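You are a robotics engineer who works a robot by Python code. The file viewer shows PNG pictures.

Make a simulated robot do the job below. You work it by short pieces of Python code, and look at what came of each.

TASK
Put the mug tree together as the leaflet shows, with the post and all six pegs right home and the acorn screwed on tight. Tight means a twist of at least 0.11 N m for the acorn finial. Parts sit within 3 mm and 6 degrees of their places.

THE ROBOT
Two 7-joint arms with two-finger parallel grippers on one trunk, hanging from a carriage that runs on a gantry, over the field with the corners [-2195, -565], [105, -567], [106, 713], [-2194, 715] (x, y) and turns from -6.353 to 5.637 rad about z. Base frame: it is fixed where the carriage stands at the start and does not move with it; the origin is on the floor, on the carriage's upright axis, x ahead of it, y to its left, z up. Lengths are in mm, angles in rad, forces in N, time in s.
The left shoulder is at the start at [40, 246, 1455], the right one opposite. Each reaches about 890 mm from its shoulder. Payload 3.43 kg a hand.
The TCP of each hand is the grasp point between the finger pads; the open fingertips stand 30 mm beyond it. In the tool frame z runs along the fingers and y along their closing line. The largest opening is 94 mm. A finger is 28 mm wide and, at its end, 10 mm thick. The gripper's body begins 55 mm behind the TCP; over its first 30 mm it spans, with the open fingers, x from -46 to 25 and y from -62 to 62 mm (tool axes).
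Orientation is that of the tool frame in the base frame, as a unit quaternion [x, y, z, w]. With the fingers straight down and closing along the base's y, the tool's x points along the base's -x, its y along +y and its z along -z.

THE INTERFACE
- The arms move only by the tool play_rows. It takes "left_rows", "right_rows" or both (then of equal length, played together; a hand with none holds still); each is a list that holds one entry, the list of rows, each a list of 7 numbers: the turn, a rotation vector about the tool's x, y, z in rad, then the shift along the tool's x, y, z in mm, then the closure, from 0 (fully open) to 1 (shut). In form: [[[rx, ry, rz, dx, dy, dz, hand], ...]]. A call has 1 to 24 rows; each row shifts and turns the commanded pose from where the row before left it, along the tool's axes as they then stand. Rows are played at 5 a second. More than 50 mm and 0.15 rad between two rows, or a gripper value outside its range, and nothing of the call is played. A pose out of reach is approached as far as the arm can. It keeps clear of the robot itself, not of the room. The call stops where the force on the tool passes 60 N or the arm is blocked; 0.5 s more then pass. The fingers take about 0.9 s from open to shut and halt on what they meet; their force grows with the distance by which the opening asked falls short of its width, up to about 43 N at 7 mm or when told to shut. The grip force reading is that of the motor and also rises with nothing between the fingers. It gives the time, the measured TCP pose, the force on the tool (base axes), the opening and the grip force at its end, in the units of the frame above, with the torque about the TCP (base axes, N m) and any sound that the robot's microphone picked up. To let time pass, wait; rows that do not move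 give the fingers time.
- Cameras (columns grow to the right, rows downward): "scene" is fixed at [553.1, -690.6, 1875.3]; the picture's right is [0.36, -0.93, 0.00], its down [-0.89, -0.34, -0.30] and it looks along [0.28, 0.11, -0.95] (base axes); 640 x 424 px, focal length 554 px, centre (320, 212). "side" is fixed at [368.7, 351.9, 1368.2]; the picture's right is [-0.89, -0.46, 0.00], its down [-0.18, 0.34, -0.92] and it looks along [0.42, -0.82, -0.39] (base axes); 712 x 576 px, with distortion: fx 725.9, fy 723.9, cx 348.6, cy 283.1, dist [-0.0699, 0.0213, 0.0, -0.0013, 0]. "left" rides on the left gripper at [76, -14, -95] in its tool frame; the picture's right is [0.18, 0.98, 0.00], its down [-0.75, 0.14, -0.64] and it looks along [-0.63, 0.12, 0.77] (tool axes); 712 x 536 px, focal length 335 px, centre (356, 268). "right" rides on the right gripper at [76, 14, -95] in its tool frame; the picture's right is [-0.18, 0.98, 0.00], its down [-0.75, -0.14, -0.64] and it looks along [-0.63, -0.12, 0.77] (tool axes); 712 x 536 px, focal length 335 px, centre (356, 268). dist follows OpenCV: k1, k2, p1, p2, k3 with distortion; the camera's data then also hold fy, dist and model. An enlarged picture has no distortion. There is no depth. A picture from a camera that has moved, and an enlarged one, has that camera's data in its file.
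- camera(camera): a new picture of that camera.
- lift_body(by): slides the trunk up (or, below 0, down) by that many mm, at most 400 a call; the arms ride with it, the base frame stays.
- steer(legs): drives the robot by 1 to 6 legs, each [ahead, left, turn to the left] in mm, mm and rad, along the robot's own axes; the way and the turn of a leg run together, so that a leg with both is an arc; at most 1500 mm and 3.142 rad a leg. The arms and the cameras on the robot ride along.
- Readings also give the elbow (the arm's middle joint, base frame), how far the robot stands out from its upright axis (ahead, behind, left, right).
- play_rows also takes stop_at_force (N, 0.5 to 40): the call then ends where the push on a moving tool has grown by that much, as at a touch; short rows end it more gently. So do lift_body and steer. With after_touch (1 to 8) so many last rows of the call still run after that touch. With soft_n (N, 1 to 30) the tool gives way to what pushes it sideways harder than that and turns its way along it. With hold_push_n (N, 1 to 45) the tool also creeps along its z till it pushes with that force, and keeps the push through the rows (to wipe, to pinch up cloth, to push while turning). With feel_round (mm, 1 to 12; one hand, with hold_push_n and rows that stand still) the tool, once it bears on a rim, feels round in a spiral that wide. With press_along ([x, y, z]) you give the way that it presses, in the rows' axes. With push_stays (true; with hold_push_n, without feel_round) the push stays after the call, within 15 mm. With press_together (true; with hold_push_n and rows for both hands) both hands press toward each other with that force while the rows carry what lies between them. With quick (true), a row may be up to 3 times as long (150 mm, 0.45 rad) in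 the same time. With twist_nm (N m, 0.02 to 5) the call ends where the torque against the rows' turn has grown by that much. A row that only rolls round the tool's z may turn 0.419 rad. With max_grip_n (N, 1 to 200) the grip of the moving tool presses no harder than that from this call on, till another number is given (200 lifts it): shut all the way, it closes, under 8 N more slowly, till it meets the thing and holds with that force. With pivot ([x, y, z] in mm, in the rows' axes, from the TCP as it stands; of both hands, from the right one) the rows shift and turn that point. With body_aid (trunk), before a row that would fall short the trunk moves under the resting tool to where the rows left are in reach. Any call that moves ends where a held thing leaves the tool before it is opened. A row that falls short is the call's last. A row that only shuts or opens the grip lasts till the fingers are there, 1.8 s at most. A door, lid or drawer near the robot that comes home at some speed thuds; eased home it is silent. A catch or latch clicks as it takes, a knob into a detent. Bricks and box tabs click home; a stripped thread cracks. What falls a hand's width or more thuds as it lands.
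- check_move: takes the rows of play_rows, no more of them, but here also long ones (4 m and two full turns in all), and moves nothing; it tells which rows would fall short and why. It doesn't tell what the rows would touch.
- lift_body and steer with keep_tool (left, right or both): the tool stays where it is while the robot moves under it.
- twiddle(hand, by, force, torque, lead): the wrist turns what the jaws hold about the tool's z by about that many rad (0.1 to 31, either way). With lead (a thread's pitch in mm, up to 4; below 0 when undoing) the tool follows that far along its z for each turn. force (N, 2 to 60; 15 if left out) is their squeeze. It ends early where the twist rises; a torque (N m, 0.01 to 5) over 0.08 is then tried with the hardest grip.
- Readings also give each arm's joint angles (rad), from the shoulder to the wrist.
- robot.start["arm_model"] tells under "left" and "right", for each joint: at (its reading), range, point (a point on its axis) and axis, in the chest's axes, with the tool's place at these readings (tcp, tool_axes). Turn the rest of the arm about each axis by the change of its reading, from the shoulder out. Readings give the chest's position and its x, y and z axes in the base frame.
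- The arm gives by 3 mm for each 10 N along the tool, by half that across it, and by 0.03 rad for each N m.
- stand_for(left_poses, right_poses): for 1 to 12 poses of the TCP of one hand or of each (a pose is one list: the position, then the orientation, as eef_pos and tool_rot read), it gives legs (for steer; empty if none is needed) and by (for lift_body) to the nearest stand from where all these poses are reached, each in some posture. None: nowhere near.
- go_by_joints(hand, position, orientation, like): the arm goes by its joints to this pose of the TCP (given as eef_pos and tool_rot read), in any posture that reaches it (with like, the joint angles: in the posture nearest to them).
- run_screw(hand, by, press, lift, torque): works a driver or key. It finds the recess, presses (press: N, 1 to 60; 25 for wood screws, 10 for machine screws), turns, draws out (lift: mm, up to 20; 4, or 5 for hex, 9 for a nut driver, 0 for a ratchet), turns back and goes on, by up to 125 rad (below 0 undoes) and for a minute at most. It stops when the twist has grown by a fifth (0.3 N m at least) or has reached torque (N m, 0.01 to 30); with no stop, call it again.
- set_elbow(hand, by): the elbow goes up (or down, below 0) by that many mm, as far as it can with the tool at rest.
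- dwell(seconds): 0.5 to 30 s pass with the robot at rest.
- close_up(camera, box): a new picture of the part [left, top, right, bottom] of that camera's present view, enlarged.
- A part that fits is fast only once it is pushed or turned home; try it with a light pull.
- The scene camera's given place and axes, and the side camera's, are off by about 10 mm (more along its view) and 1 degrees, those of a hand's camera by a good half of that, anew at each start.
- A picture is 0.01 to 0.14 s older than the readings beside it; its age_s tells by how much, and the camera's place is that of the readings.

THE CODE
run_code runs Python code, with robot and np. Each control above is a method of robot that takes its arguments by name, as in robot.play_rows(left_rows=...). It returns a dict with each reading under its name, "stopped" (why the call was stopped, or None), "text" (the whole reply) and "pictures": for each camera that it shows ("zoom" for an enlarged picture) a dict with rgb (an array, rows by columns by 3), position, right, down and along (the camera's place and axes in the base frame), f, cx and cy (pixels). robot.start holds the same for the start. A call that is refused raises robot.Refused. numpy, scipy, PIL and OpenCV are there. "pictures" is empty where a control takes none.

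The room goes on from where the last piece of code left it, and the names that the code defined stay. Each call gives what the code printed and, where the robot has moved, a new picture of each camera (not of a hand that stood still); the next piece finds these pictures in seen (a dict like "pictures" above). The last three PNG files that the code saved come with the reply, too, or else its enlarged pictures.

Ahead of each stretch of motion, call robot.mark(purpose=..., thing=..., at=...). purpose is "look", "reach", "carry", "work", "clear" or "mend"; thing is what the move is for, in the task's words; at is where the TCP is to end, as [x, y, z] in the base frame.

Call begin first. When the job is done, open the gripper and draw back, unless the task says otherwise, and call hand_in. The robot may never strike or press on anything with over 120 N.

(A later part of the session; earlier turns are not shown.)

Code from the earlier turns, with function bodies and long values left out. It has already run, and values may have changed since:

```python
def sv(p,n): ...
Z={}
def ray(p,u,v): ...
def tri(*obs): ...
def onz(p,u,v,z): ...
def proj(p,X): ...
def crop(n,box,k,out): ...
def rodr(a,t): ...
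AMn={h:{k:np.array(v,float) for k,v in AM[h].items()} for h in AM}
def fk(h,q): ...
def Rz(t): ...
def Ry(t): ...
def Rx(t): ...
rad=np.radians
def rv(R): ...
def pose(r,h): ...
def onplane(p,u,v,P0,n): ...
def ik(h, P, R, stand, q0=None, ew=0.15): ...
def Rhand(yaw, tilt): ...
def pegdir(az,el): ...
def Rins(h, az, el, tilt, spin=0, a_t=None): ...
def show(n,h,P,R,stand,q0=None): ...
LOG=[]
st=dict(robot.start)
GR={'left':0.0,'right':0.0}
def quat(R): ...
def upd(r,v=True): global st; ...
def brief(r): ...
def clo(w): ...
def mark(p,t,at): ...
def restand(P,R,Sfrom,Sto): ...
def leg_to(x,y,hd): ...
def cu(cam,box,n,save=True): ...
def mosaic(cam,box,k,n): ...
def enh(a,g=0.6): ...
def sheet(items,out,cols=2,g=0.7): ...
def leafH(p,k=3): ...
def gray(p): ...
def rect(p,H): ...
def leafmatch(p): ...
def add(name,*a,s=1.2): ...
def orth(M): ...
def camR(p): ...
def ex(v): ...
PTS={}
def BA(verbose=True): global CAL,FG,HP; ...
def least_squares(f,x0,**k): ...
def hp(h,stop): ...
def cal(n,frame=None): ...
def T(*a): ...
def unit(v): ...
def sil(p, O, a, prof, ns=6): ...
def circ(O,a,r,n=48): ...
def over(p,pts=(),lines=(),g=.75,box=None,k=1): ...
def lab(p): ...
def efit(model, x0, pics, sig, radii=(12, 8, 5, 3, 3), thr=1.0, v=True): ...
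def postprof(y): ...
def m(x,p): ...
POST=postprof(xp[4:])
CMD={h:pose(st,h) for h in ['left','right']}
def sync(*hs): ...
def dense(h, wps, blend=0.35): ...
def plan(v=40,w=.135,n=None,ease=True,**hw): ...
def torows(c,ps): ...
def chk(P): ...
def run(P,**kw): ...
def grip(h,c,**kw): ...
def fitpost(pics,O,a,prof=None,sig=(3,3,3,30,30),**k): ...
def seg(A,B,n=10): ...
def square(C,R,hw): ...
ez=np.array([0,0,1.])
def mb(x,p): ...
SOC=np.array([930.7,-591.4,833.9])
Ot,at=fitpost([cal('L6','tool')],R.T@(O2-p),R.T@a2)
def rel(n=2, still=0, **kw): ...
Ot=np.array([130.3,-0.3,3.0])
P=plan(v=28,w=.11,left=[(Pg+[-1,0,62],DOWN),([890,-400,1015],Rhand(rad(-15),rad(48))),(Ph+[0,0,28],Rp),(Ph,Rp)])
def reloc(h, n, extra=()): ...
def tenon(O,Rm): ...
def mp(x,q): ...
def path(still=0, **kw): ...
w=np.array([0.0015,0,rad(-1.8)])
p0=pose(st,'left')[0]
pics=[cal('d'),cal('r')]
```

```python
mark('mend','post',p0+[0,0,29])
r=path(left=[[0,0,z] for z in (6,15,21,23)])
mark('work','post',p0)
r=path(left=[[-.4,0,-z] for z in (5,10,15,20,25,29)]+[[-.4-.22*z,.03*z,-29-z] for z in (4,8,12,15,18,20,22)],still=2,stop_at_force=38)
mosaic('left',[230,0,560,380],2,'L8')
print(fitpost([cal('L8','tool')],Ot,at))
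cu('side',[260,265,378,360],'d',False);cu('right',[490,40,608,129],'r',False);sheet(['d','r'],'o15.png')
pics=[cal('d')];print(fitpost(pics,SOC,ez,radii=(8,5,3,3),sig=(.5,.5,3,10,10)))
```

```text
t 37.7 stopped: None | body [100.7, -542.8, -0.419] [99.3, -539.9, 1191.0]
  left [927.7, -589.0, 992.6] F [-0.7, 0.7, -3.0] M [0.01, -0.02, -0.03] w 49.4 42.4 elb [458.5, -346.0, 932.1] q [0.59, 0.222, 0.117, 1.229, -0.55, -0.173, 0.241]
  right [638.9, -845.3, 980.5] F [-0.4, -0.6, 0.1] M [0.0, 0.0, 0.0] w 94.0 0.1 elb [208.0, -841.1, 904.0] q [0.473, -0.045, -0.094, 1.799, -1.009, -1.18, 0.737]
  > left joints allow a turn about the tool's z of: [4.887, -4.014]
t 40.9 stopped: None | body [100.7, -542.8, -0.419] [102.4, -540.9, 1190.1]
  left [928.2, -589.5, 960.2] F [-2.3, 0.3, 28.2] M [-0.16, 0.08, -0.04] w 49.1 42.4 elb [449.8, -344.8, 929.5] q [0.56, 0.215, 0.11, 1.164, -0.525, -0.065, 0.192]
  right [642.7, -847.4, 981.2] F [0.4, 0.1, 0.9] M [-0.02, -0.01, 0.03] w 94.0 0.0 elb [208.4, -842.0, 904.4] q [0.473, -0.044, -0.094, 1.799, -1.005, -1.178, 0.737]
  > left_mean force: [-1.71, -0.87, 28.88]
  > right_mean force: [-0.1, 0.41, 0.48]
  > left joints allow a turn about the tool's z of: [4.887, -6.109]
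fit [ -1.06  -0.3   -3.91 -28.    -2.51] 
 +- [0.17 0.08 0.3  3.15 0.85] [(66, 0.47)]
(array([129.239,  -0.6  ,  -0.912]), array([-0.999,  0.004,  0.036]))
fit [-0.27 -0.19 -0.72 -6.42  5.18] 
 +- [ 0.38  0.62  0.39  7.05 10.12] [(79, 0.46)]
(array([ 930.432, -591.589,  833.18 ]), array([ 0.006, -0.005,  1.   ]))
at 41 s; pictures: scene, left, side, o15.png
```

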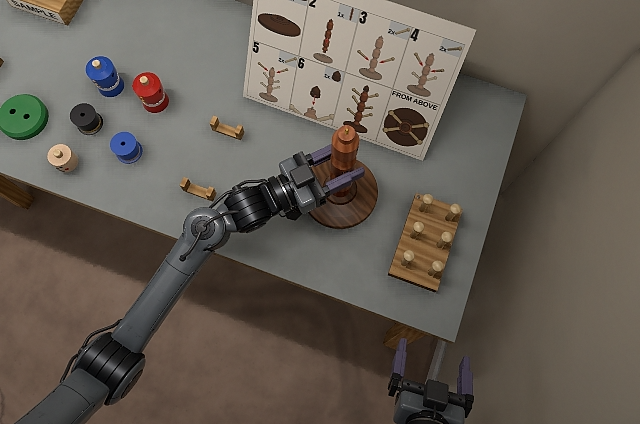

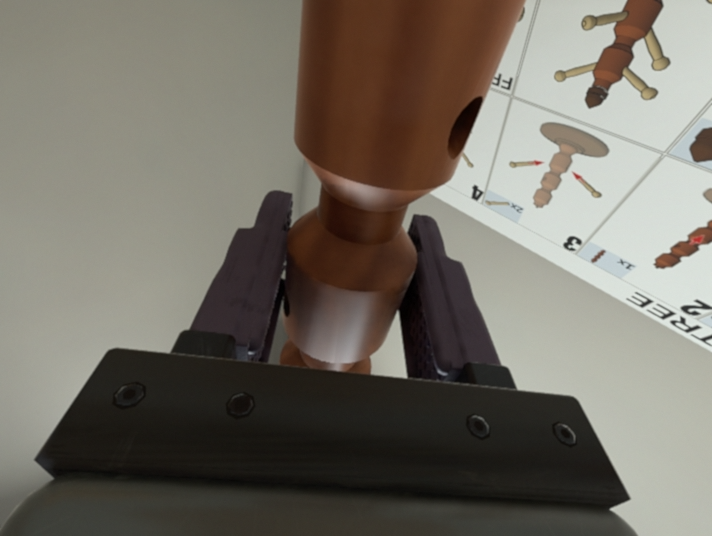

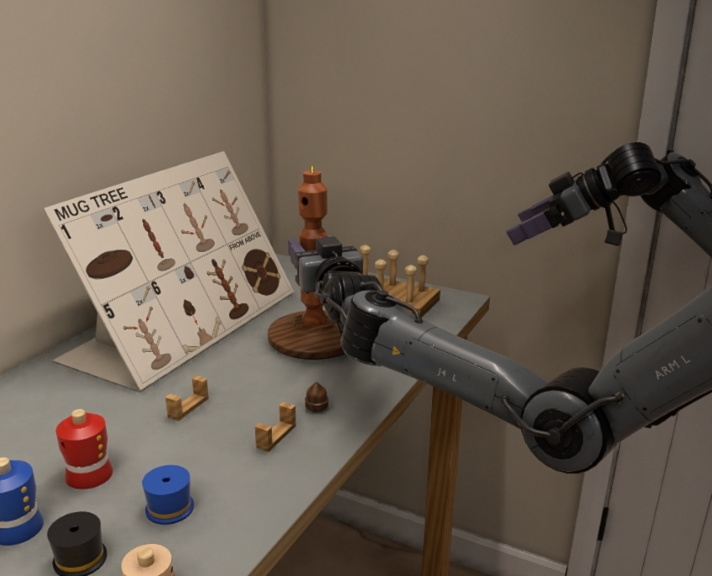

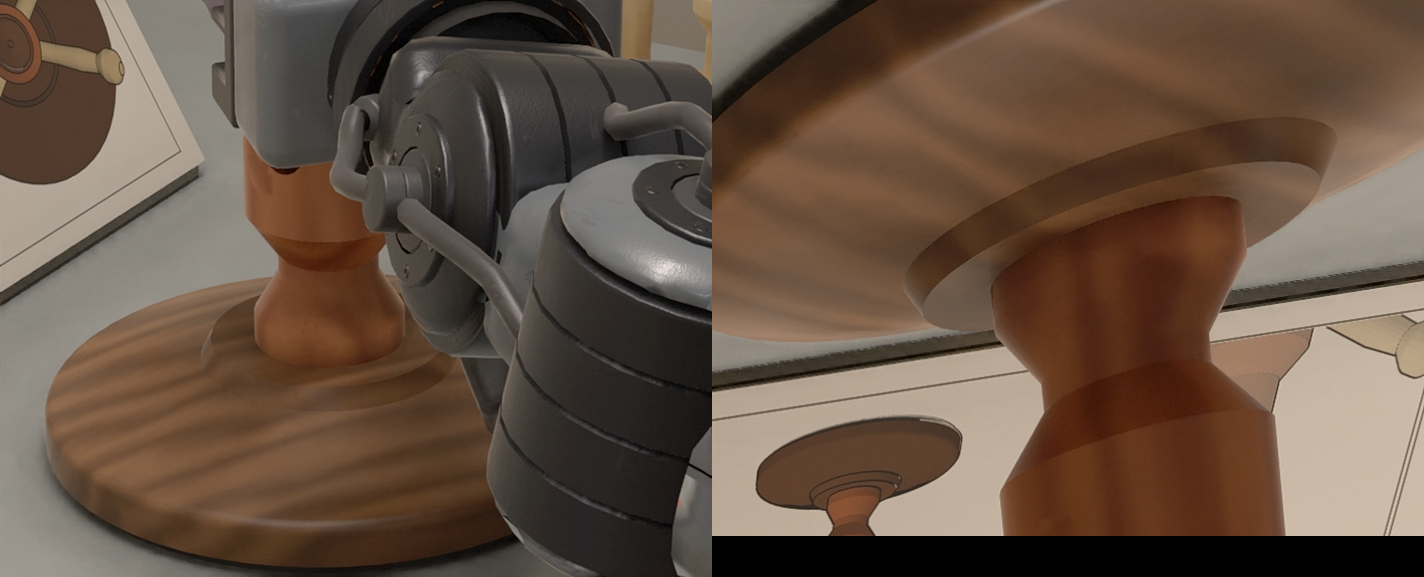

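```python
mark('work','post',[928.5,-589.5,962])
r=path(left=[[.245*z,-.03*z,z] for z in (6,12,17,19.5,20.5)],still=3)
mosaic('left',[230,0,560,380],2,'L8')
print(fitpost([cal('L8','tool')],np.array([127,-.5,-1]),[-1,0,.03],radii=(20,12,8,5,3)))
cu('side',[260,265,378,360],'d',False);cu('right',[490,40,608,129],'r',False);sheet(['d','r'],'o16.png')
pics=[cal('d'),cal('r')];print(fitpost(pics,SOC,ez,radii=(8,5,3,3)))
```

```text
t 42.6 stopped: None | body [100.7, -542.8, -0.419] [99.5, -539.6, 1189.8]
  left [929.6, -591.8, 961.1] F [2.2, -0.2, -2.3] M [-0.13, -0.16, -0.01] w 49.2 42.8 elb [456.8, -346.6, 928.1] q [0.578, 0.218, 0.105, 1.159, -0.527, -0.096, 0.201]
  right [639.8, -845.9, 980.9] F [0.3, 1.4, 0.2] M [-0.02, -0.05, 0.0] w 94.0 0.0 elb [212.9, -838.1, 902.0] q [0.475, -0.045, -0.093, 1.799, -1.009, -1.182, 0.738]
  > left_mean force: [1.43, -0.6, -2.29]
  > right_mean force: [0.47, 0.13, -0.17]
  > left joints allow a turn about the tool's z of: [4.887, -6.109]
fit [-0.17  0.07  1.81  5.89 -3.41] 
 +- [0.1  0.08 0.25 2.78 0.88] [(88, 0.32)]
(array([126.827,  -0.428,   0.808]), array([-1.   ,  0.003,  0.024]))
fit [ -0.14  -0.13   1.08 -11.69   7.21] 
 +- [0.07 0.06 0.08 2.94 2.44] [(78, 0.58), (67, 0.48)]
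(array([ 930.559, -591.528,  834.981]), array([ 0.012, -0.007,  1.   ]))
at 43 s; pictures: scene, left, side, o16.png
```

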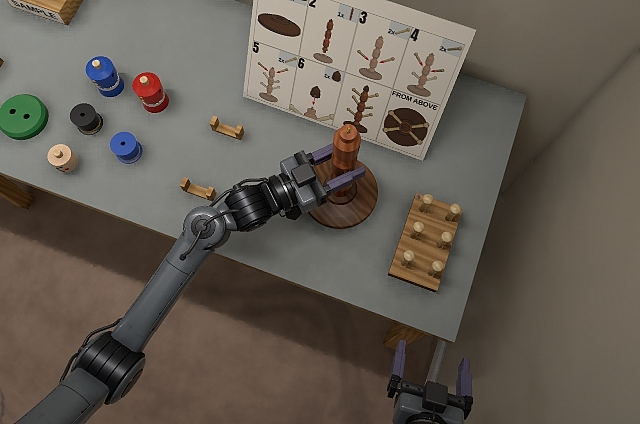

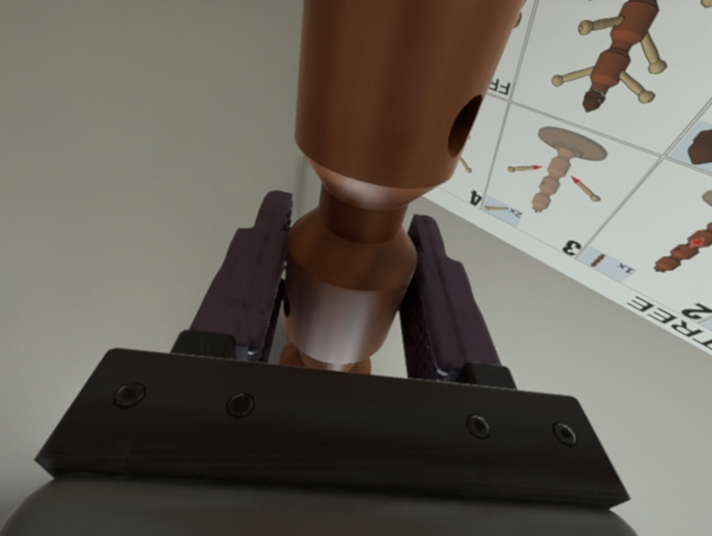

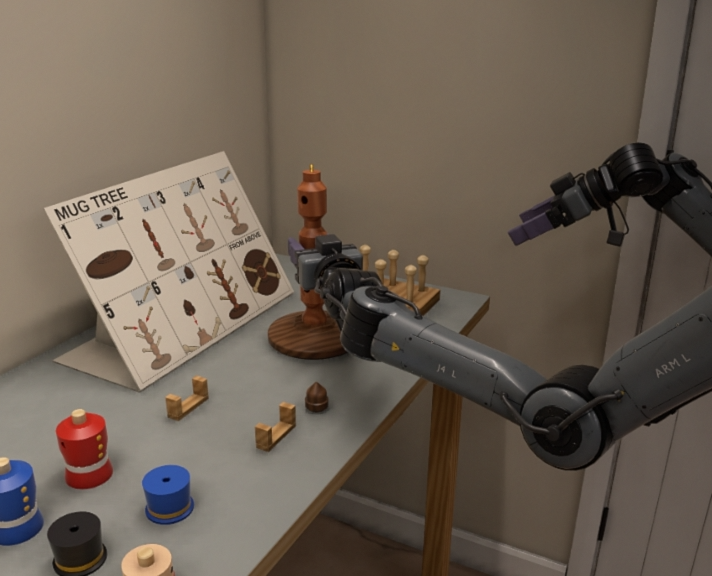

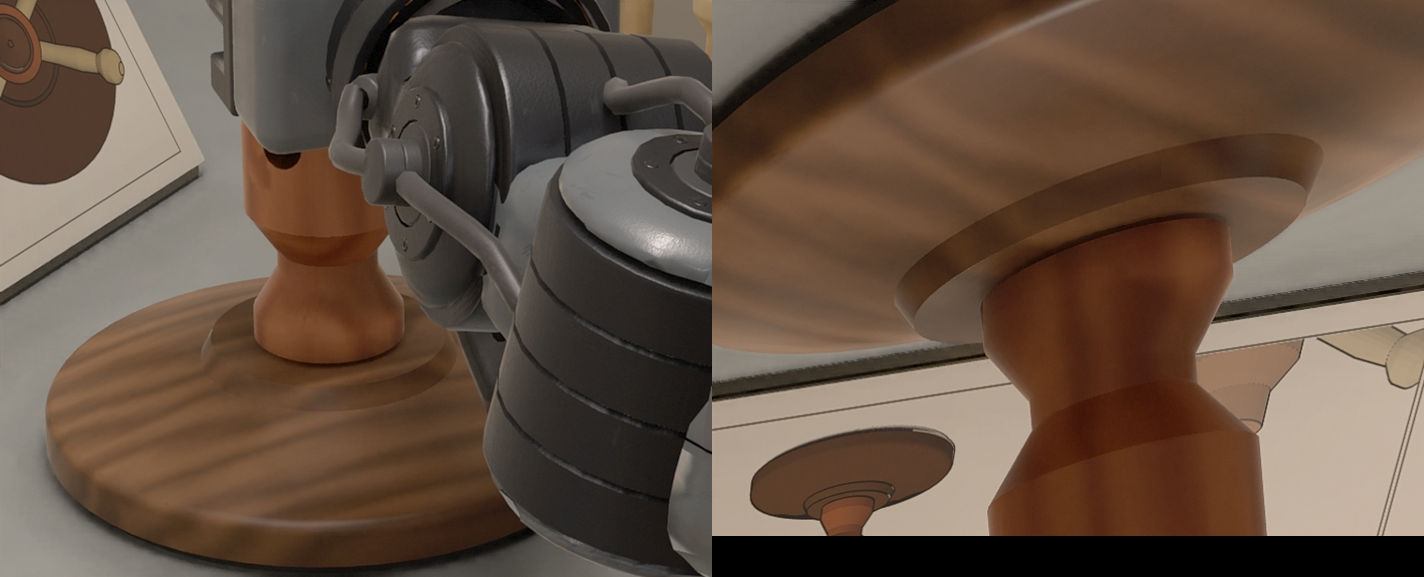

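```python
mark('work','post',[928.3,-590.3,960])
r=rel(left=([-1.6,1.2,-4],[-.007,-.012,0]),n=3,still=2)
mosaic('right',[215,0,400,185],4,'Rpegs');mosaic('right',[400,60,712,290],3,'R3');reloc('right','R3',[(PTS['r2'],*proj(Z['R3'],np.zeros(3)))][:0])
def pegprof(y):
    r0,h1,rb,hb,rn,hn,rh,b0,b1,rt,ht=y
    return [(0,r0),(h1,r0),(hb,rb),(hn,rn),(b0,rh),(b1,rh),(ht,rt)]
PG=np.array([[949.6,-763.3],[890,-763.2],[830.1,-762.8],[949.4,-818.4],[889.8,-818.5],[829.7,-817.8]])
def mg(x,p): return np.array([sil(p,np.array([*x[2*i:2*i+2],822]),ez,pegprof(x[12:]),6) for i in range(6)])
pics=[cal(n) for n in ['s_pegs','d_pegs','d_peg1','Rpegs']]
xg=efit(mg,[*PG.ravel(),6,8,7,32,6.2,49,10.5,55,62.5,4,70],pics,[2]*12+[1,4,1,4,1,3,1,3,3,2,.5],radii=(6,4,3,2))
PG=xg[:12].reshape(6,2)
sheet([over(pics[2],[mg(xg,pics[2])]),over(pics[3],[mg(xg,pics[3])])],'o17.png')
TR=np.array([930.8,-591.6,833.6])
def hole(az,lvl): return TR+[0,0,65+75*lvl]+23*pegdir(rad(az),0)
TI=rad(35);EL=rad(30)
pl,Rl=pose(st,'left')
for hd,zc in [(-8,1190),(-8,1110),(-4,1110),(0,1110)]:
    S=(104,-545,rad(hd),zc);print(hd,zc)
    show('hold','left',pl,Rl,S)
    R=Rins('right',rad(269),EL,TI);show('ins','right',hole(269,0)+62*pegdir(rad(269),EL),R,S);show('pre','right',hole(269,0)+90*pegdir(rad(269),EL),R,S)
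```

```text
t 43.7 stopped: None | body [100.7, -542.8, -0.419] [99.9, -539.6, 1189.9]
  left [928.4, -588.6, 961.4] F [1.0, -0.9, 3.2] M [-0.02, -0.02, -0.04] w 49.2 42.8 elb [454.6, -344.5, 928.3] q [0.569, 0.218, 0.108, 1.159, -0.527, -0.079, 0.197]
  right [640.2, -845.9, 980.8] F [0.1, -0.3, -0.1] M [-0.02, -0.03, -0.01] w 94.0 0.0 elb [210.0, -839.6, 900.8] q [0.473, -0.045, -0.094, 1.799, -1.007, -1.18, 0.737]
  > left_mean force: [0.59, -0.48, 3.21]
  > right_mean force: [0.14, 0.16, 0.19]
  > left joints allow a turn about the tool's z of: [4.887, -6.109]
reloc right 35 [ 0.08  0.1  -0.03  1.44  0.87 -0.9 ] rms 0.11955250276783358
fit [ 950.52 -763.66  890.52 -763.7   830.5  -763.68  950.44 -819.56  890.46 -819.6   830.54 -819.71    5.91   11.26    7.16   32.51    5.91   49.67   10.42
   56.76   64.79    3.79   69.98] 
 +- [0.09 0.12 0.06 0.1  0.04 0.08 0.07 0.05 0.04 0.05 0.03 0.03 0.03 0.96 0.04 0.53 0.05 0.12 0.02 0.1  0.08 0.62 0.48] [(266, 0.25), (429, 0.24), (187, 0.26), (173, 0.25)]
-8 1190
hold left err 0.0 [ 0.88  0.05 -0.28  0.72 -0.44  0.13  0.22] elb [ 456. -337.  997.] wr [ 789. -460.  958.]
ins right err 0.3 [ 1.19 -0.1  -0.4   0.2  -0.49  0.04  1.34] elb [ 435. -795. 1092.] wr [ 772. -760.  984.]
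pre right err 0.0 [ 1.11 -0.09 -0.02  0.35 -0.56 -0.21  1.05] elb [ 426. -809. 1067.] wr [ 772. -784.  998.]
-8 1110
hold left err 0.0 [ 0.89  0.08 -0.27  0.92 -0.47 -0.06  0.33] elb [ 460. -328.  922.] wr [ 789. -460.  958.]
ins right err 0.0 [ 1.06 -0.11 -0.06  0.62 -0.56 -0.39  1.19] elb [ 421. -798.  974.] wr [ 772. -760.  984.]
pre right err 0.0 [ 1.08 -0.07 -0.05  0.64 -0.61 -0.41  1.23] elb [ 422. -812.  977.] wr [ 772. -784.  998.]
-4 1110
hold left err 0.0 [ 0.97 -0.01 -0.28  0.77 -0.48 -0.01  0.27] elb [ 456. -336.  944.] wr [ 789. -460.  958.]
ins right err 0.0 [ 0.98 -0.02 -0.1   0.8  -0.59 -0.43  1.31] elb [ 425. -806.  947.] wr [ 772. -760.  984.]
pre right err 0.0 [ 0.99  0.03 -0.09  0.82 -0.64 -0.44  1.35] elb [ 426. -821.  951.] wr [ 772. -784.  998.]
0 1110
hold left err 0.0 [ 1.07 -0.12 -0.26  0.56 -0.5   0.06  0.18] elb [ 453. -346.  976.] wr [ 789. -460.  958.]
ins right err 0.0 [ 0.91  0.08 -0.11  0.94 -0.61 -0.45  1.41] elb [ 430. -815.  927.] wr [ 772. -760.  984.]
pre right err 0.0 [ 0.93  0.13 -0.11  0.96 -0.66 -0.45  1.46] elb [ 432. -831.  933.] wr [ 772. -784.  998.]
at 44 s; pictures: scene, left, side, o17.png
```

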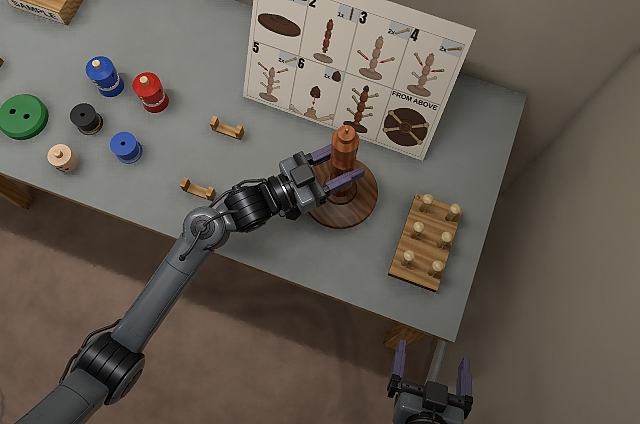

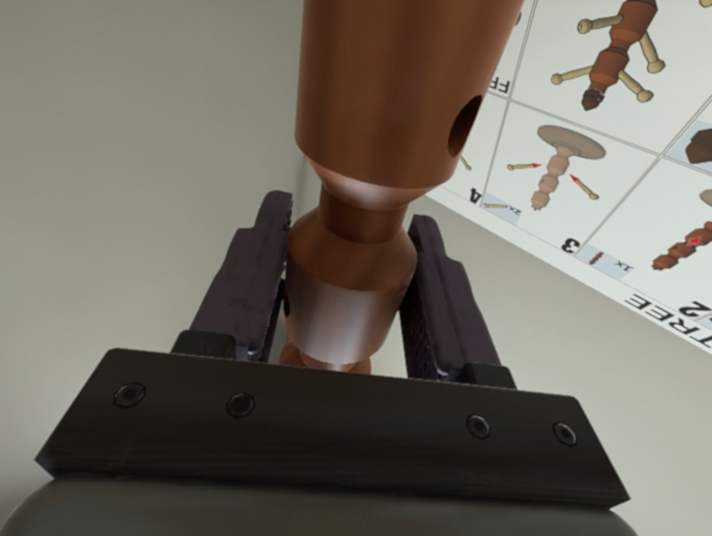

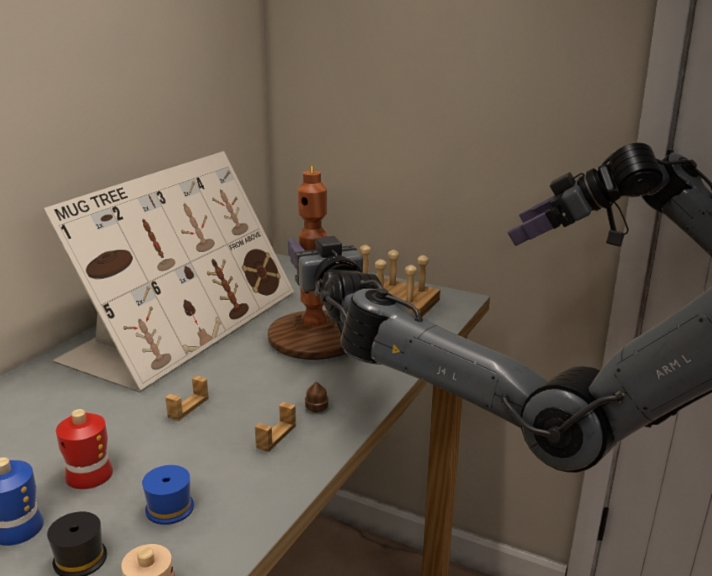

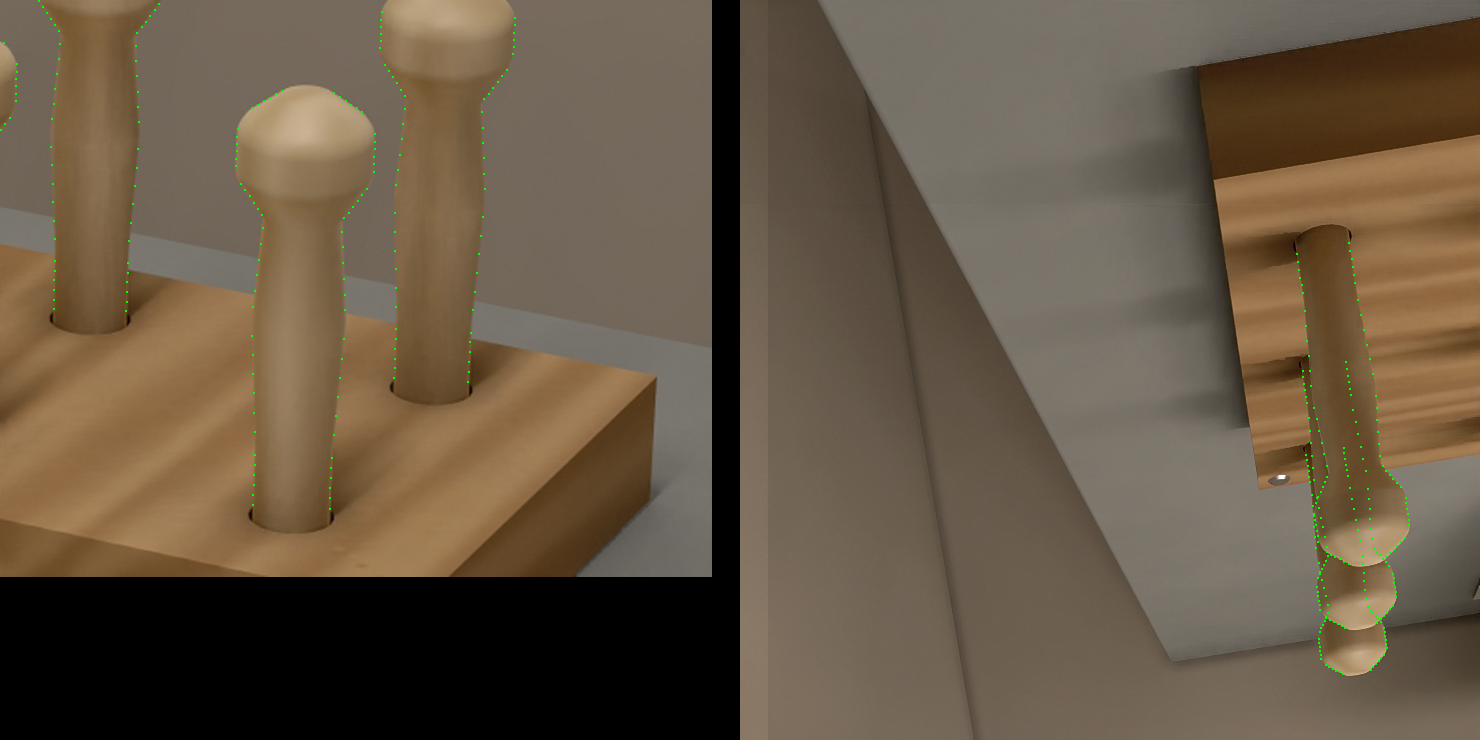

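```python
def stand_now():
    x,y,h=st['robot x, y, heading'];c=st['chest position'];return (c[0],c[1],h,c[2])
def simq(h,q,poses,stands):
    q=np.array(q,float);lo,hi=AMn[h]['range'].T;out=[]
    if np.isscalar(stands[0]): stands=[stands]*len(poses)
    for w,S in zip(poses,stands):
        C=Rz(S[2]);c=np.array([S[0],S[1],S[3]]);Pc=C.T@(w[0]-c);Rc=C.T@w[1]
        for it in range(40):
            p,R,pts,ax=fk(h,q);e=np.r_[(Pc-p)/1000,rv(Rc@R.T)*.3]
            if np.linalg.norm(e)<1e-4: break
            J=np.r_[np.cross(ax,p-pts).T/1000,ax.T*.3];dq=J.T@np.linalg.solve(J@J.T+1e-4*np.eye(6),e)
            q=np.clip(q+dq*min(1,.05/np.abs(dq).max()),lo+.02,hi-.02)
        out.append((q.copy(),np.linalg.norm(e)*1000,pts@C.T+c))
    return out
def rep(o,step=3):
    for i in sorted(set(list(range(0,len(o),step))+[len(o)-1])):
        q,e,pts=o[i];print(i,q.round(2),'e%.1f'%e,'elb',pts[3].round(),'j5',pts[4].round(),'j6',pts[5].round())
rep(simq('left',[1.091,0.476,0.192,0.382,-0.742,-1.515,0.649],P['left'],stand_now()),10)
Sa=np.array(stand_now());Sb=np.array([104,-535,rad(-6),1190]);Sc=np.array([104,-535,rad(-6),1110])
SS=[Sa+(Sb-Sa)*t for t in np.linspace(0,1,10)]+[Sb+(Sc-Sb)*t for t in np.linspace(0,1,5)]
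for h in ['left','right']:
    o=simq(h,st[h+'_joint angles'],[pose(st,h)]*15,SS);rep(o,5)
```

```text
0 [ 1.1   0.47  0.21  0.4  -0.78 -1.55  0.68] e0.0 elb [ 558. -298. 1083.] j5 [ 839. -270. 1048.] j6 [ 900. -319. 1046.]
10 [ 0.69  0.35  0.29  1.49 -1.11 -1.18  0.92] e0.0 elb [ 492. -307.  966.] j5 [ 732. -311. 1120.] j6 [ 760. -382. 1136.]
19 [ 0.58  0.27  0.02  1.26 -0.46 -0.16  0.32] e0.0 elb [ 461. -331.  934.] j5 [ 730. -411.  984.] j6 [ 785. -464.  996.]
0 [ 0.57  0.22  0.11  1.16 -0.53 -0.08  0.2 ] e0.0 elb [ 455. -345.  929.] j5 [ 732. -406.  950.] j6 [ 789. -460.  958.]
5 [ 0.76  0.08 -0.04  0.89 -0.52 -0.    0.11] e0.0 elb [ 454. -345.  966.] j5 [ 731. -407.  956.] j6 [ 789. -460.  958.]
10 [ 0.95 -0.05 -0.15  0.56 -0.51  0.13  0.05] e0.0 elb [ 458. -347. 1017.] j5 [ 731. -408.  966.] j6 [ 789. -460.  958.]
14 [ 0.93 -0.05 -0.11  0.81 -0.53 -0.1   0.14] e0.0 elb [ 455. -345.  932.] j5 [ 732. -407.  949.] j6 [ 789. -460.  958.]
0 [ 0.47 -0.04 -0.09  1.8  -1.01 -1.18  0.74] e0.0 elb [ 210. -839.  903.] j5 [ 434. -912. 1063.] j6 [ 485. -859. 1090.]
5 [ 0.41 -0.05  0.18  1.95 -1.27 -1.24  0.87] e0.1 elb [ 242. -814.  891.] j5 [ 442. -919. 1064.] j6 [ 485. -859. 1090.]
10 [ 0.36  0.22  0.2   2.06 -1.45 -1.12  1.27] e0.1 elb [ 253. -879.  893.] j5 [ 451. -929. 1092.] j6 [ 485. -859. 1090.]
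14 [ 0.76  0.8  -0.33  2.11 -1.45 -0.79  1.97] e0.1 elb [  280. -1039.   954.] j5 [ 456. -913. 1139.] j6 [ 485. -859. 1090.]
at 44 s; pictures: none, as the robot has not moved
```

```python
HZ=882.8;HT=np.array([0,0,-2.])
Rk=Rhand(rad(0),TI);Pk=np.array([*PG[5],HZ])-Rk@HT;Ppre=Pk-62*Rk[:,2]
sync()
P=plan(right=[(Ppre,Rk,clo(44))]);o=simq('right',st['right_joint angles'],P['right'],stand_now());rep(o);chk(P)
Sb=np.array([103,-540,rad(-3.5),1190]);SS=[Sa+(Sb-Sa)*t for t in np.linspace(0,1,10)]
o=simq('right',o[-1][0],[(Ppre,Rk)]*10,SS);rep(o,5);rep(simq('left',st['left_joint angles'],[pose(st,'left')]*10,SS),10)
mark('reach','peg',Ppre)
r=run(P)
```

```text
0 [ 0.49 -0.01 -0.16  1.75 -0.89 -1.14  0.7 ] e0.1 elb [ 210. -851.  906.] j5 [ 445. -905. 1057.] j6 [ 500. -855. 1083.]
3 [ 0.68  0.03 -0.47  1.36 -0.41 -0.94  0.56] e0.0 elb [ 252. -873.  944.] j5 [ 526. -863. 1023.] j6 [ 593. -829. 1041.]
5 [ 0.76 -0.01 -0.53  1.18 -0.32 -0.86  0.53] e0.0 elb [ 275. -866.  963.] j5 [ 555. -850. 1014.] j6 [ 626. -820. 1026.]
rows 6 every row is in reach
0 [ 0.76 -0.01 -0.53  1.18 -0.32 -0.86  0.53] e0.0 elb [ 275. -866.  963.] j5 [ 555. -850. 1014.] j6 [ 626. -820. 1026.]
5 [ 0.61  0.19 -0.38  1.44 -0.35 -0.96  0.59] e0.0 elb [ 286. -886.  932.] j5 [ 558. -855. 1009.] j6 [ 626. -820. 1026.]
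9 [ 0.47  0.31 -0.21  1.62 -0.4  -1.01  0.65] e0.0 elb [ 295. -896.  914.] j5 [ 562. -860. 1007.] j6 [ 626. -820. 1026.]
0 [ 0.57  0.22  0.11  1.16 -0.53 -0.08  0.2 ] e0.0 elb [ 455. -345.  929.] j5 [ 732. -406.  950.] j6 [ 789. -460.  958.]
9 [ 1.06 -0.09 -0.21  0.34 -0.51  0.23  0.04] e0.1 elb [ 464. -353. 1052.] j5 [ 732. -409.  974.] j6 [ 789. -460.  958.]
t 46.0 stopped: None | body [100.7, -542.8, -0.419] [99.9, -539.6, 1189.8]
  left [928.4, -588.6, 961.4] F [1.4, 0.1, 3.5] M [-0.07, -0.05, 0.0] w 49.2 42.4 elb [454.6, -344.5, 928.3] q [0.569, 0.218, 0.108, 1.161, -0.525, -0.079, 0.197]
  right [780.7, -821.5, 916.8] F [0.0, -0.2, -0.3] M [-0.02, -0.01, 0.0] w 43.9 0.1 elb [273.6, -866.9, 962.7] q [0.756, -0.014, -0.529, 1.185, -0.319, -0.862, 0.524]
  > right joints allow a turn about the tool's z of: [1.047, -5.585]
  off right [-0.7 -1.8 -0.4] [-1.  6.  2.]
at 46 s; pictures: scene, right, side
```

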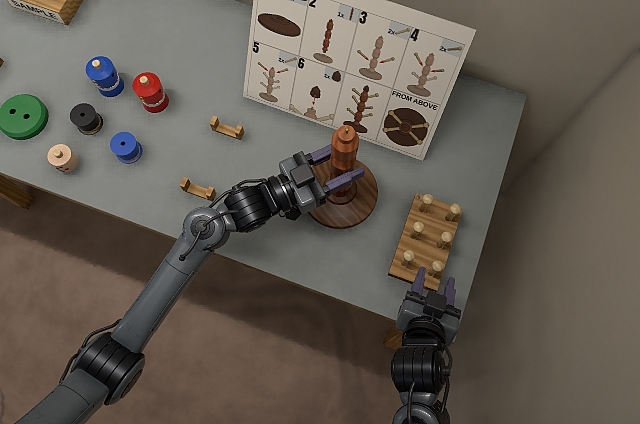

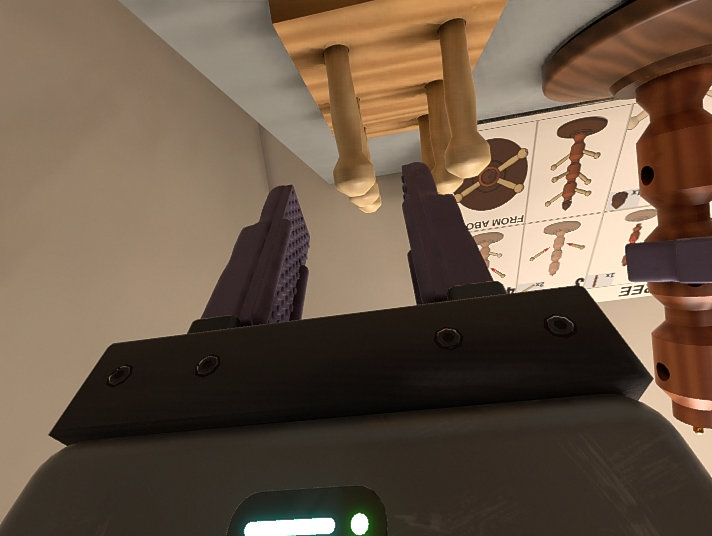

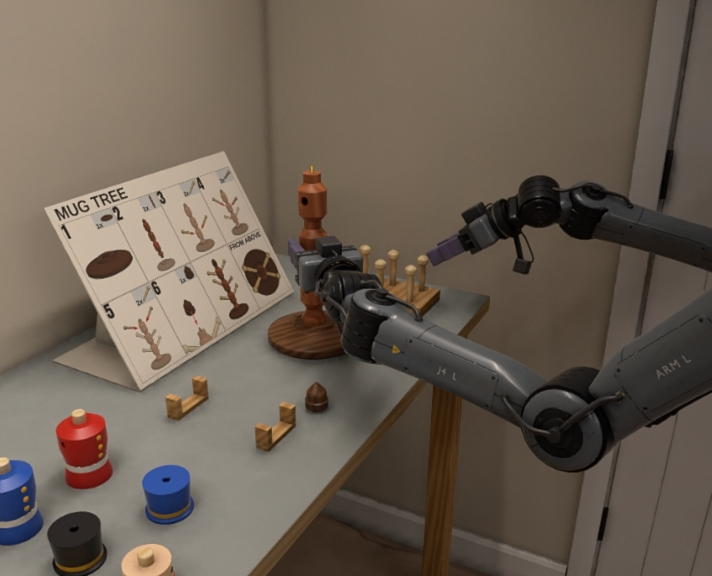

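```python
mosaic('right',[260,0,712,450],3,'R4');reloc('right','R4')
mosaic('side',[260,150,370,350],6,'D4');mosaic('scene',[290,105,395,205],6,'S4')
def holecurve(O,Rm,az,h,rh=6.5,el=EL,n=24):
    d=pegdir(az,el);e1=pegdir(az+np.pi/2,0);e2=np.cross(d,e1);t=np.linspace(0,2*np.pi,n,endpoint=False)[:,None]
    B=np.array([0,0,h])+23*pegdir(az,0)+rh*(np.cos(t)*e1+np.sin(t)*e2)
    A=d[:2]@d[:2];b=B[:,:2]@d[:2];c=(B[:,:2]**2).sum(1)-23**2;s=(-b+np.sqrt(b*b-A*c))/A
    return O+(B+s[:,None]*d)@Rm.T
HOL=[(120,0),(300,0),(60,1),(240,1),(120,2),(300,2)]
def tframe(x): return x[:3],ex([x[3]/1000,x[4]/1000,0])@Rz(rad(x[5]))
def mtree(x,q,h0=65,rh=6.5):
    O,Rm=tframe(x);out=[sil(q,O,Rm[:,2],POST,8).reshape(-1,8,3)]
    for az,l in HOL:
        c=holecurve(O,Rm,rad(az),h0+75*l,rh);n=(c-O)-np.outer((c-O)@Rm[:,2],Rm[:,2]);v=q['position']-c
        c[(n*v).sum(1)/23/np.linalg.norm(v,axis=1)<.12]=np.nan;out.append(c.reshape(-1,8,3))
    return np.concatenate(out)
pics=[cal(n) for n in ['R4','D4','S4']]
x=efit(lambda x,q:mtree(x,q,*x[6:]),[*TR,0,0,-31.3,65,6.5],pics,[2,2,2,20,20,3,1,1],radii=(8,5,3,2))
XT=x[:6];HH,HR=x[6:]
sheet([over(pics[0],[mtree(XT,pics[0],HH,HR)],box=(1080,380,1330,640),k=2.4),over(pics[0],[mtree(XT,pics[0],HH,HR)],box=(1100,1000,1350,1260),k=2.4),over(pics[1],[mtree(XT,pics[1],HH,HR)],box=(180,80,480,400),k=2)],'o18.png',3)
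az=XT[5]+300;R=Rins('right',rad(az),EL,TI);d=pegdir(rad(az),EL)
P=plan(right=[(Pk,Rk),(Pk+[0,0,45],Rk),(hole(az,0)+90*d-R@HT,R),(hole(az,0)+55*d-R@HT,R)])
for hd,zc in [(-4.5,1190),(-6,1190),(-5,1130)]:
    Sb=np.array([103,-535,rad(hd),zc]);SS=[Sa+(Sb-Sa)*t for t in np.linspace(0,1,10)]
    o=simq('right',st['right_joint angles'],[(Ppre,Rk)]*10,SS);rep(simq('right',o[-1][0],P['right'],Sb),30);rep(simq('left',st['left_joint angles'],[pose(st,'left')]*10,SS)[-1:])
```

```text
reloc right 34 [ 0.    1.1  -0.28  1.05  0.14 -0.63] rms 0.1509140367878168
fit [ 930.71 -591.3   833.46   -0.33    1.69  -31.31   65.19    6.16] 
 +- [0.04 0.04 0.05 0.25 0.28 0.14 0.07 0.04] [(185, 0.25), (228, 0.49), (119, 0.46)]
0 [ 0.51  0.3  -0.24  1.53 -0.38 -0.96  0.62] e0.1 elb [ 301. -889.  920.] j5 [ 573. -859. 1000.] j6 [ 639. -821. 1017.]
12 [ 0.98 -0.14  0.25  0.53 -0.52 -0.37  0.83] e0.0 elb [ 422. -769. 1028.] j5 [ 702. -784.  975.] j6 [ 773. -752.  980.]
0 [ 1.01 -0.08 -0.18  0.44 -0.5   0.18  0.03] e0.0 elb [ 460. -349. 1036.] j5 [ 731. -409.  970.] j6 [ 788. -460.  958.]
0 [ 0.53  0.28 -0.27  1.5  -0.37 -0.96  0.61] e0.1 elb [ 300. -888.  923.] j5 [ 573. -858. 1000.] j6 [ 639. -821. 1017.]
12 [ 1.04 -0.15  0.24  0.41 -0.51 -0.33  0.8 ] e0.0 elb [ 425. -774. 1046.] j5 [ 702. -784.  979.] j6 [ 773. -752.  980.]
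0 [ 0.95 -0.05 -0.15  0.55 -0.5   0.13  0.04] e0.0 elb [ 457. -347. 1018.] j5 [ 730. -408.  966.] j6 [ 788. -460.  958.]
0 [ 0.58  0.23 -0.14  1.58 -0.52 -1.1   0.64] e0.0 elb [ 321. -874.  870.] j5 [ 578. -863.  992.] j6 [ 639. -821. 1017.]
12 [ 0.98 -0.2   0.32  0.71 -0.52 -0.57  0.83] e0.0 elb [ 419. -751.  968.] j5 [ 702. -779.  961.] j6 [ 773. -752.  980.]
0 [ 0.95 -0.07 -0.14  0.72 -0.52 -0.03  0.11] e0.1 elb [ 453. -345.  957.] j5 [ 731. -408.  954.] j6 [ 788. -460.  958.]
at 46 s; pictures: o18.png
```

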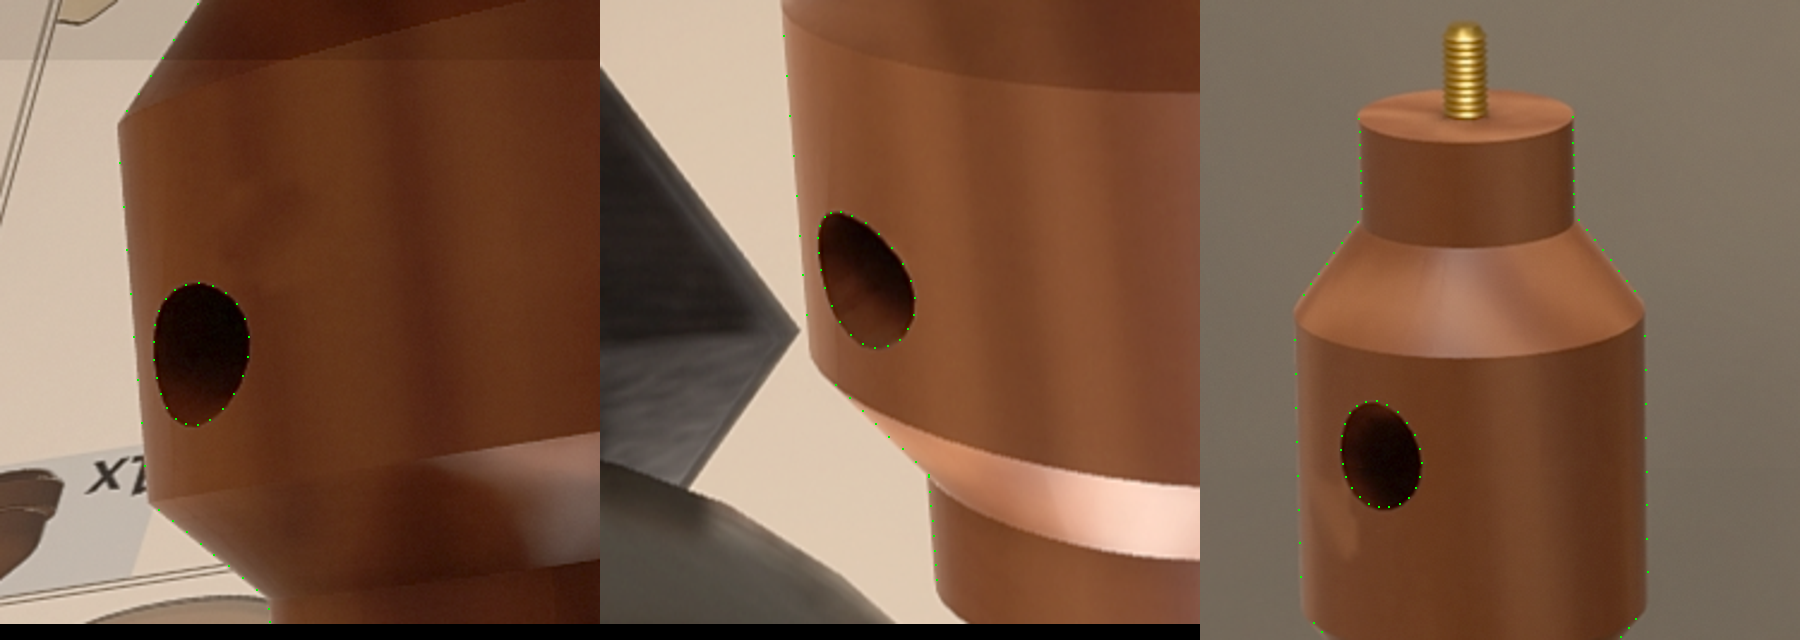

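```python
lg=leg_to(103,-538,rad(-5.2));print(lg)
mark('reach','peg',Ppre)
r=upd(robot.steer(legs=[lg],keep_tool='both'));sync()
mosaic('right',[260,0,712,450],3,'R5');reloc('right','R5')
mosaic('side',[260,150,370,350],6,'D4');mosaic('scene',[290,105,395,205],6,'S4')
pics=[cal(n) for n in ['R5','D4','S4']]
XT=efit(lambda x,q:mtree(x,q,HH,HR),XT,pics,[2,2,2,20,20,3],radii=(14,8,5,3,2))
PEG0=pegprof(xg[12:])
p,R=pose(st,'right');print(R.T@(np.array([*PG[5],822])-p),fitpost([cal('R5','tool')],R.T@(np.array([*PG[5],822])-p),R.T@ez,PEG0,sig=(2,2,2,5,5),radii=(10,6,4,2)))
sheet([over(pics[0],[mtree(XT,pics[0],HH,HR),mg(xg,pics[0])],k=.6)],'o19.png')
```

```text
[1.0200553047687255, 5.248354745998717, 0.32824287889629483]
t 49.2 stopped: None | body [101.4, -534.6, -0.094] [103.1, -535.7, 1190.6]
  left [928.6, -589.0, 961.3] F [-0.7, -1.3, 5.8] M [-0.09, 0.05, -0.02] w 49.3 42.2 elb [460.1, -348.9, 1029.7] q [0.99, -0.063, -0.185, 0.471, -0.501, 0.178, 0.051]
  right [780.7, -821.6, 916.5] F [-0.3, -0.1, -0.3] M [0.01, 0.01, -0.03] w 43.9 0.0 elb [288.1, -890.2, 914.4] q [0.489, 0.286, -0.229, 1.583, -0.407, -0.99, 0.634]
reloc right 32 [-0.19  0.8  -0.66  1.21  1.96 -0.95] rms 0.21310838148544284
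fit [ 930.84 -591.7   833.36   -0.27    2.22  -31.53] 
 +- [0.04 0.04 0.03 0.25 0.27 0.12] [(195, 0.24), (223, 0.47), (115, 0.28)]
fit [-0.83 -0.74 -0.55 -0.05 -0.47] 
 +- [0.23 0.06 0.42 4.81 1.09] [(96, 0.25)]
[49.121  1.457 94.884] (array([48.294,  0.722, 94.334]), array([-0.821,  0.003, -0.571]))
at 49 s; pictures: scene, side, o19.png
```

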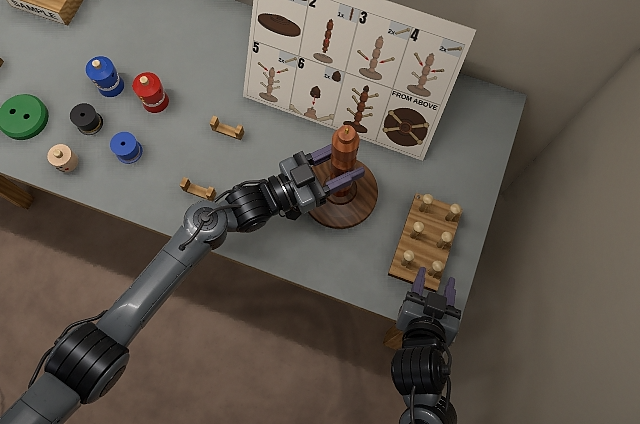

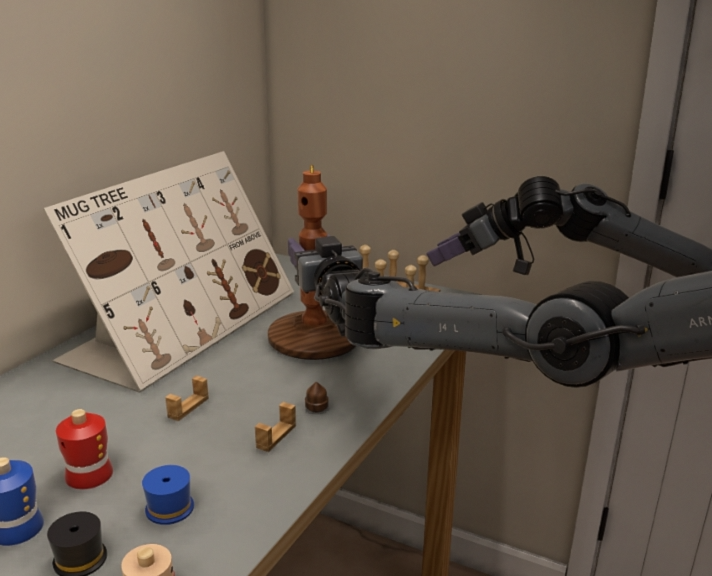

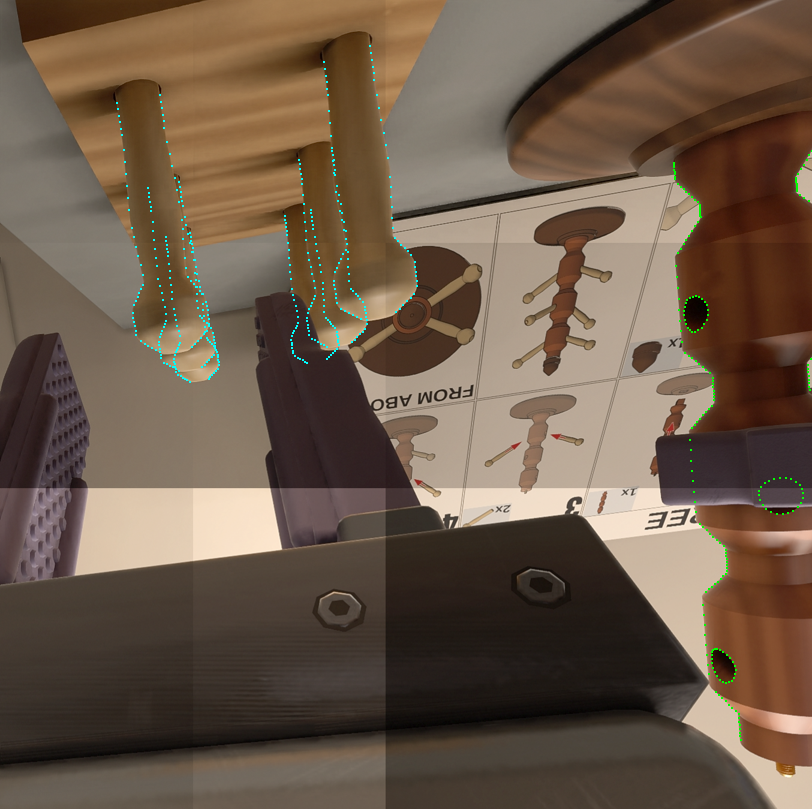

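```python
def sync(*hs):
    for h in hs or ['left','right']: CMD[h]=hp(h,len(LOG))
sync()
P=plan(v=22,right=[(Pk,Rk,clo(37))]);P['right']=[(p,R,clo(37)) for p,R,g in P['right']]
mark('reach','peg',Pk)
r=run(P)
PEG=[(h-60.8,r_) for h,r_ in PEG0]   # about the middle of the head's band
AT=-np.array([np.cos(TI),0,np.sin(TI)])
mosaic('right',[270,0,440,300],4,'Rp');q=cal('Rp','tool');Oh,ah=fitpost([q],HT,AT,PEG,sig=(2,2,2,10,10),radii=(14,8,4,3));print(Oh,ah)
i1=over(q,[sil(q,Oh,ah,PEG)],k=.7)
r=grip('right',1.0)
mosaic('right',[270,0,440,300],4,'Rp');q=cal('Rp','tool');Oh,ah=fitpost([q],Oh,ah,PEG,sig=(2,2,2,20,20),radii=(14,8,4,3));print(Oh,ah)
sheet([i1,over(q,[sil(q,Oh,ah,PEG)],k=.7)],'o20.png')
```

```text
t 50.7 stopped: None | body [101.4, -534.6, -0.094] [102.8, -535.7, 1190.5]
  left [928.2, -589.1, 961.3] F [1.0, 0.1, -1.2] M [-0.01, -0.02, -0.02] w 49.3 42.1 elb [461.4, -347.3, 1030.6] q [0.99, -0.063, -0.185, 0.475, -0.501, 0.178, 0.051]
  right [831.4, -819.7, 880.4] F [-0.7, 0.2, 0.3] M [-0.02, -0.03, 0.02] w 36.6 0.1 elb [325.1, -881.1, 935.8] q [0.611, 0.255, -0.323, 1.304, -0.29, -0.838, 0.56]
  > right joints allow a turn about the tool's z of: [1.92, -5.411]
  off right [-0.8  0.  -1.3] [ 3. -3.  4.]
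fit [-0.63 -0.53  0.17 -4.16 -1.24] 
 +- [0.14 0.04 0.18 9.1  1.53] [(96, 0.43)]
[-0.626 -0.534 -1.825] [-0.822  0.001 -0.57 ]
t 51.9 stopped: None | body [101.4, -534.6, -0.094] [102.7, -535.7, 1190.5]
  left [928.1, -589.1, 961.3] F [0.7, 0.0, 0.1] M [-0.02, -0.05, 0.03] w 49.3 43.1 elb [461.4, -347.3, 1030.6] q [0.99, -0.063, -0.185, 0.473, -0.501, 0.178, 0.051]
  right [831.3, -819.6, 880.3] F [-0.1, -0.5, -0.4] M [-0.01, 0.02, -0.01] w 19.4 43.2 elb [325.1, -881.1, 935.8] q [0.611, 0.255, -0.323, 1.304, -0.29, -0.838, 0.56]
  > left_mean force: [0.61, -0.08, -0.53]
  > right_mean force: [0.02, -0.19, -0.31]
  > right joints allow a turn about the tool's z of: [1.92, -5.411]
fit [  0.24   0.49  -0.15 -11.84  -7.19] 
 +- [ 0.23  0.07  0.3  14.59  2.61] [(73, 0.43)]
[-0.389 -0.041 -1.971] [-0.828  0.008 -0.56 ]
at 52 s; pictures: scene, right, side, o20.png
```

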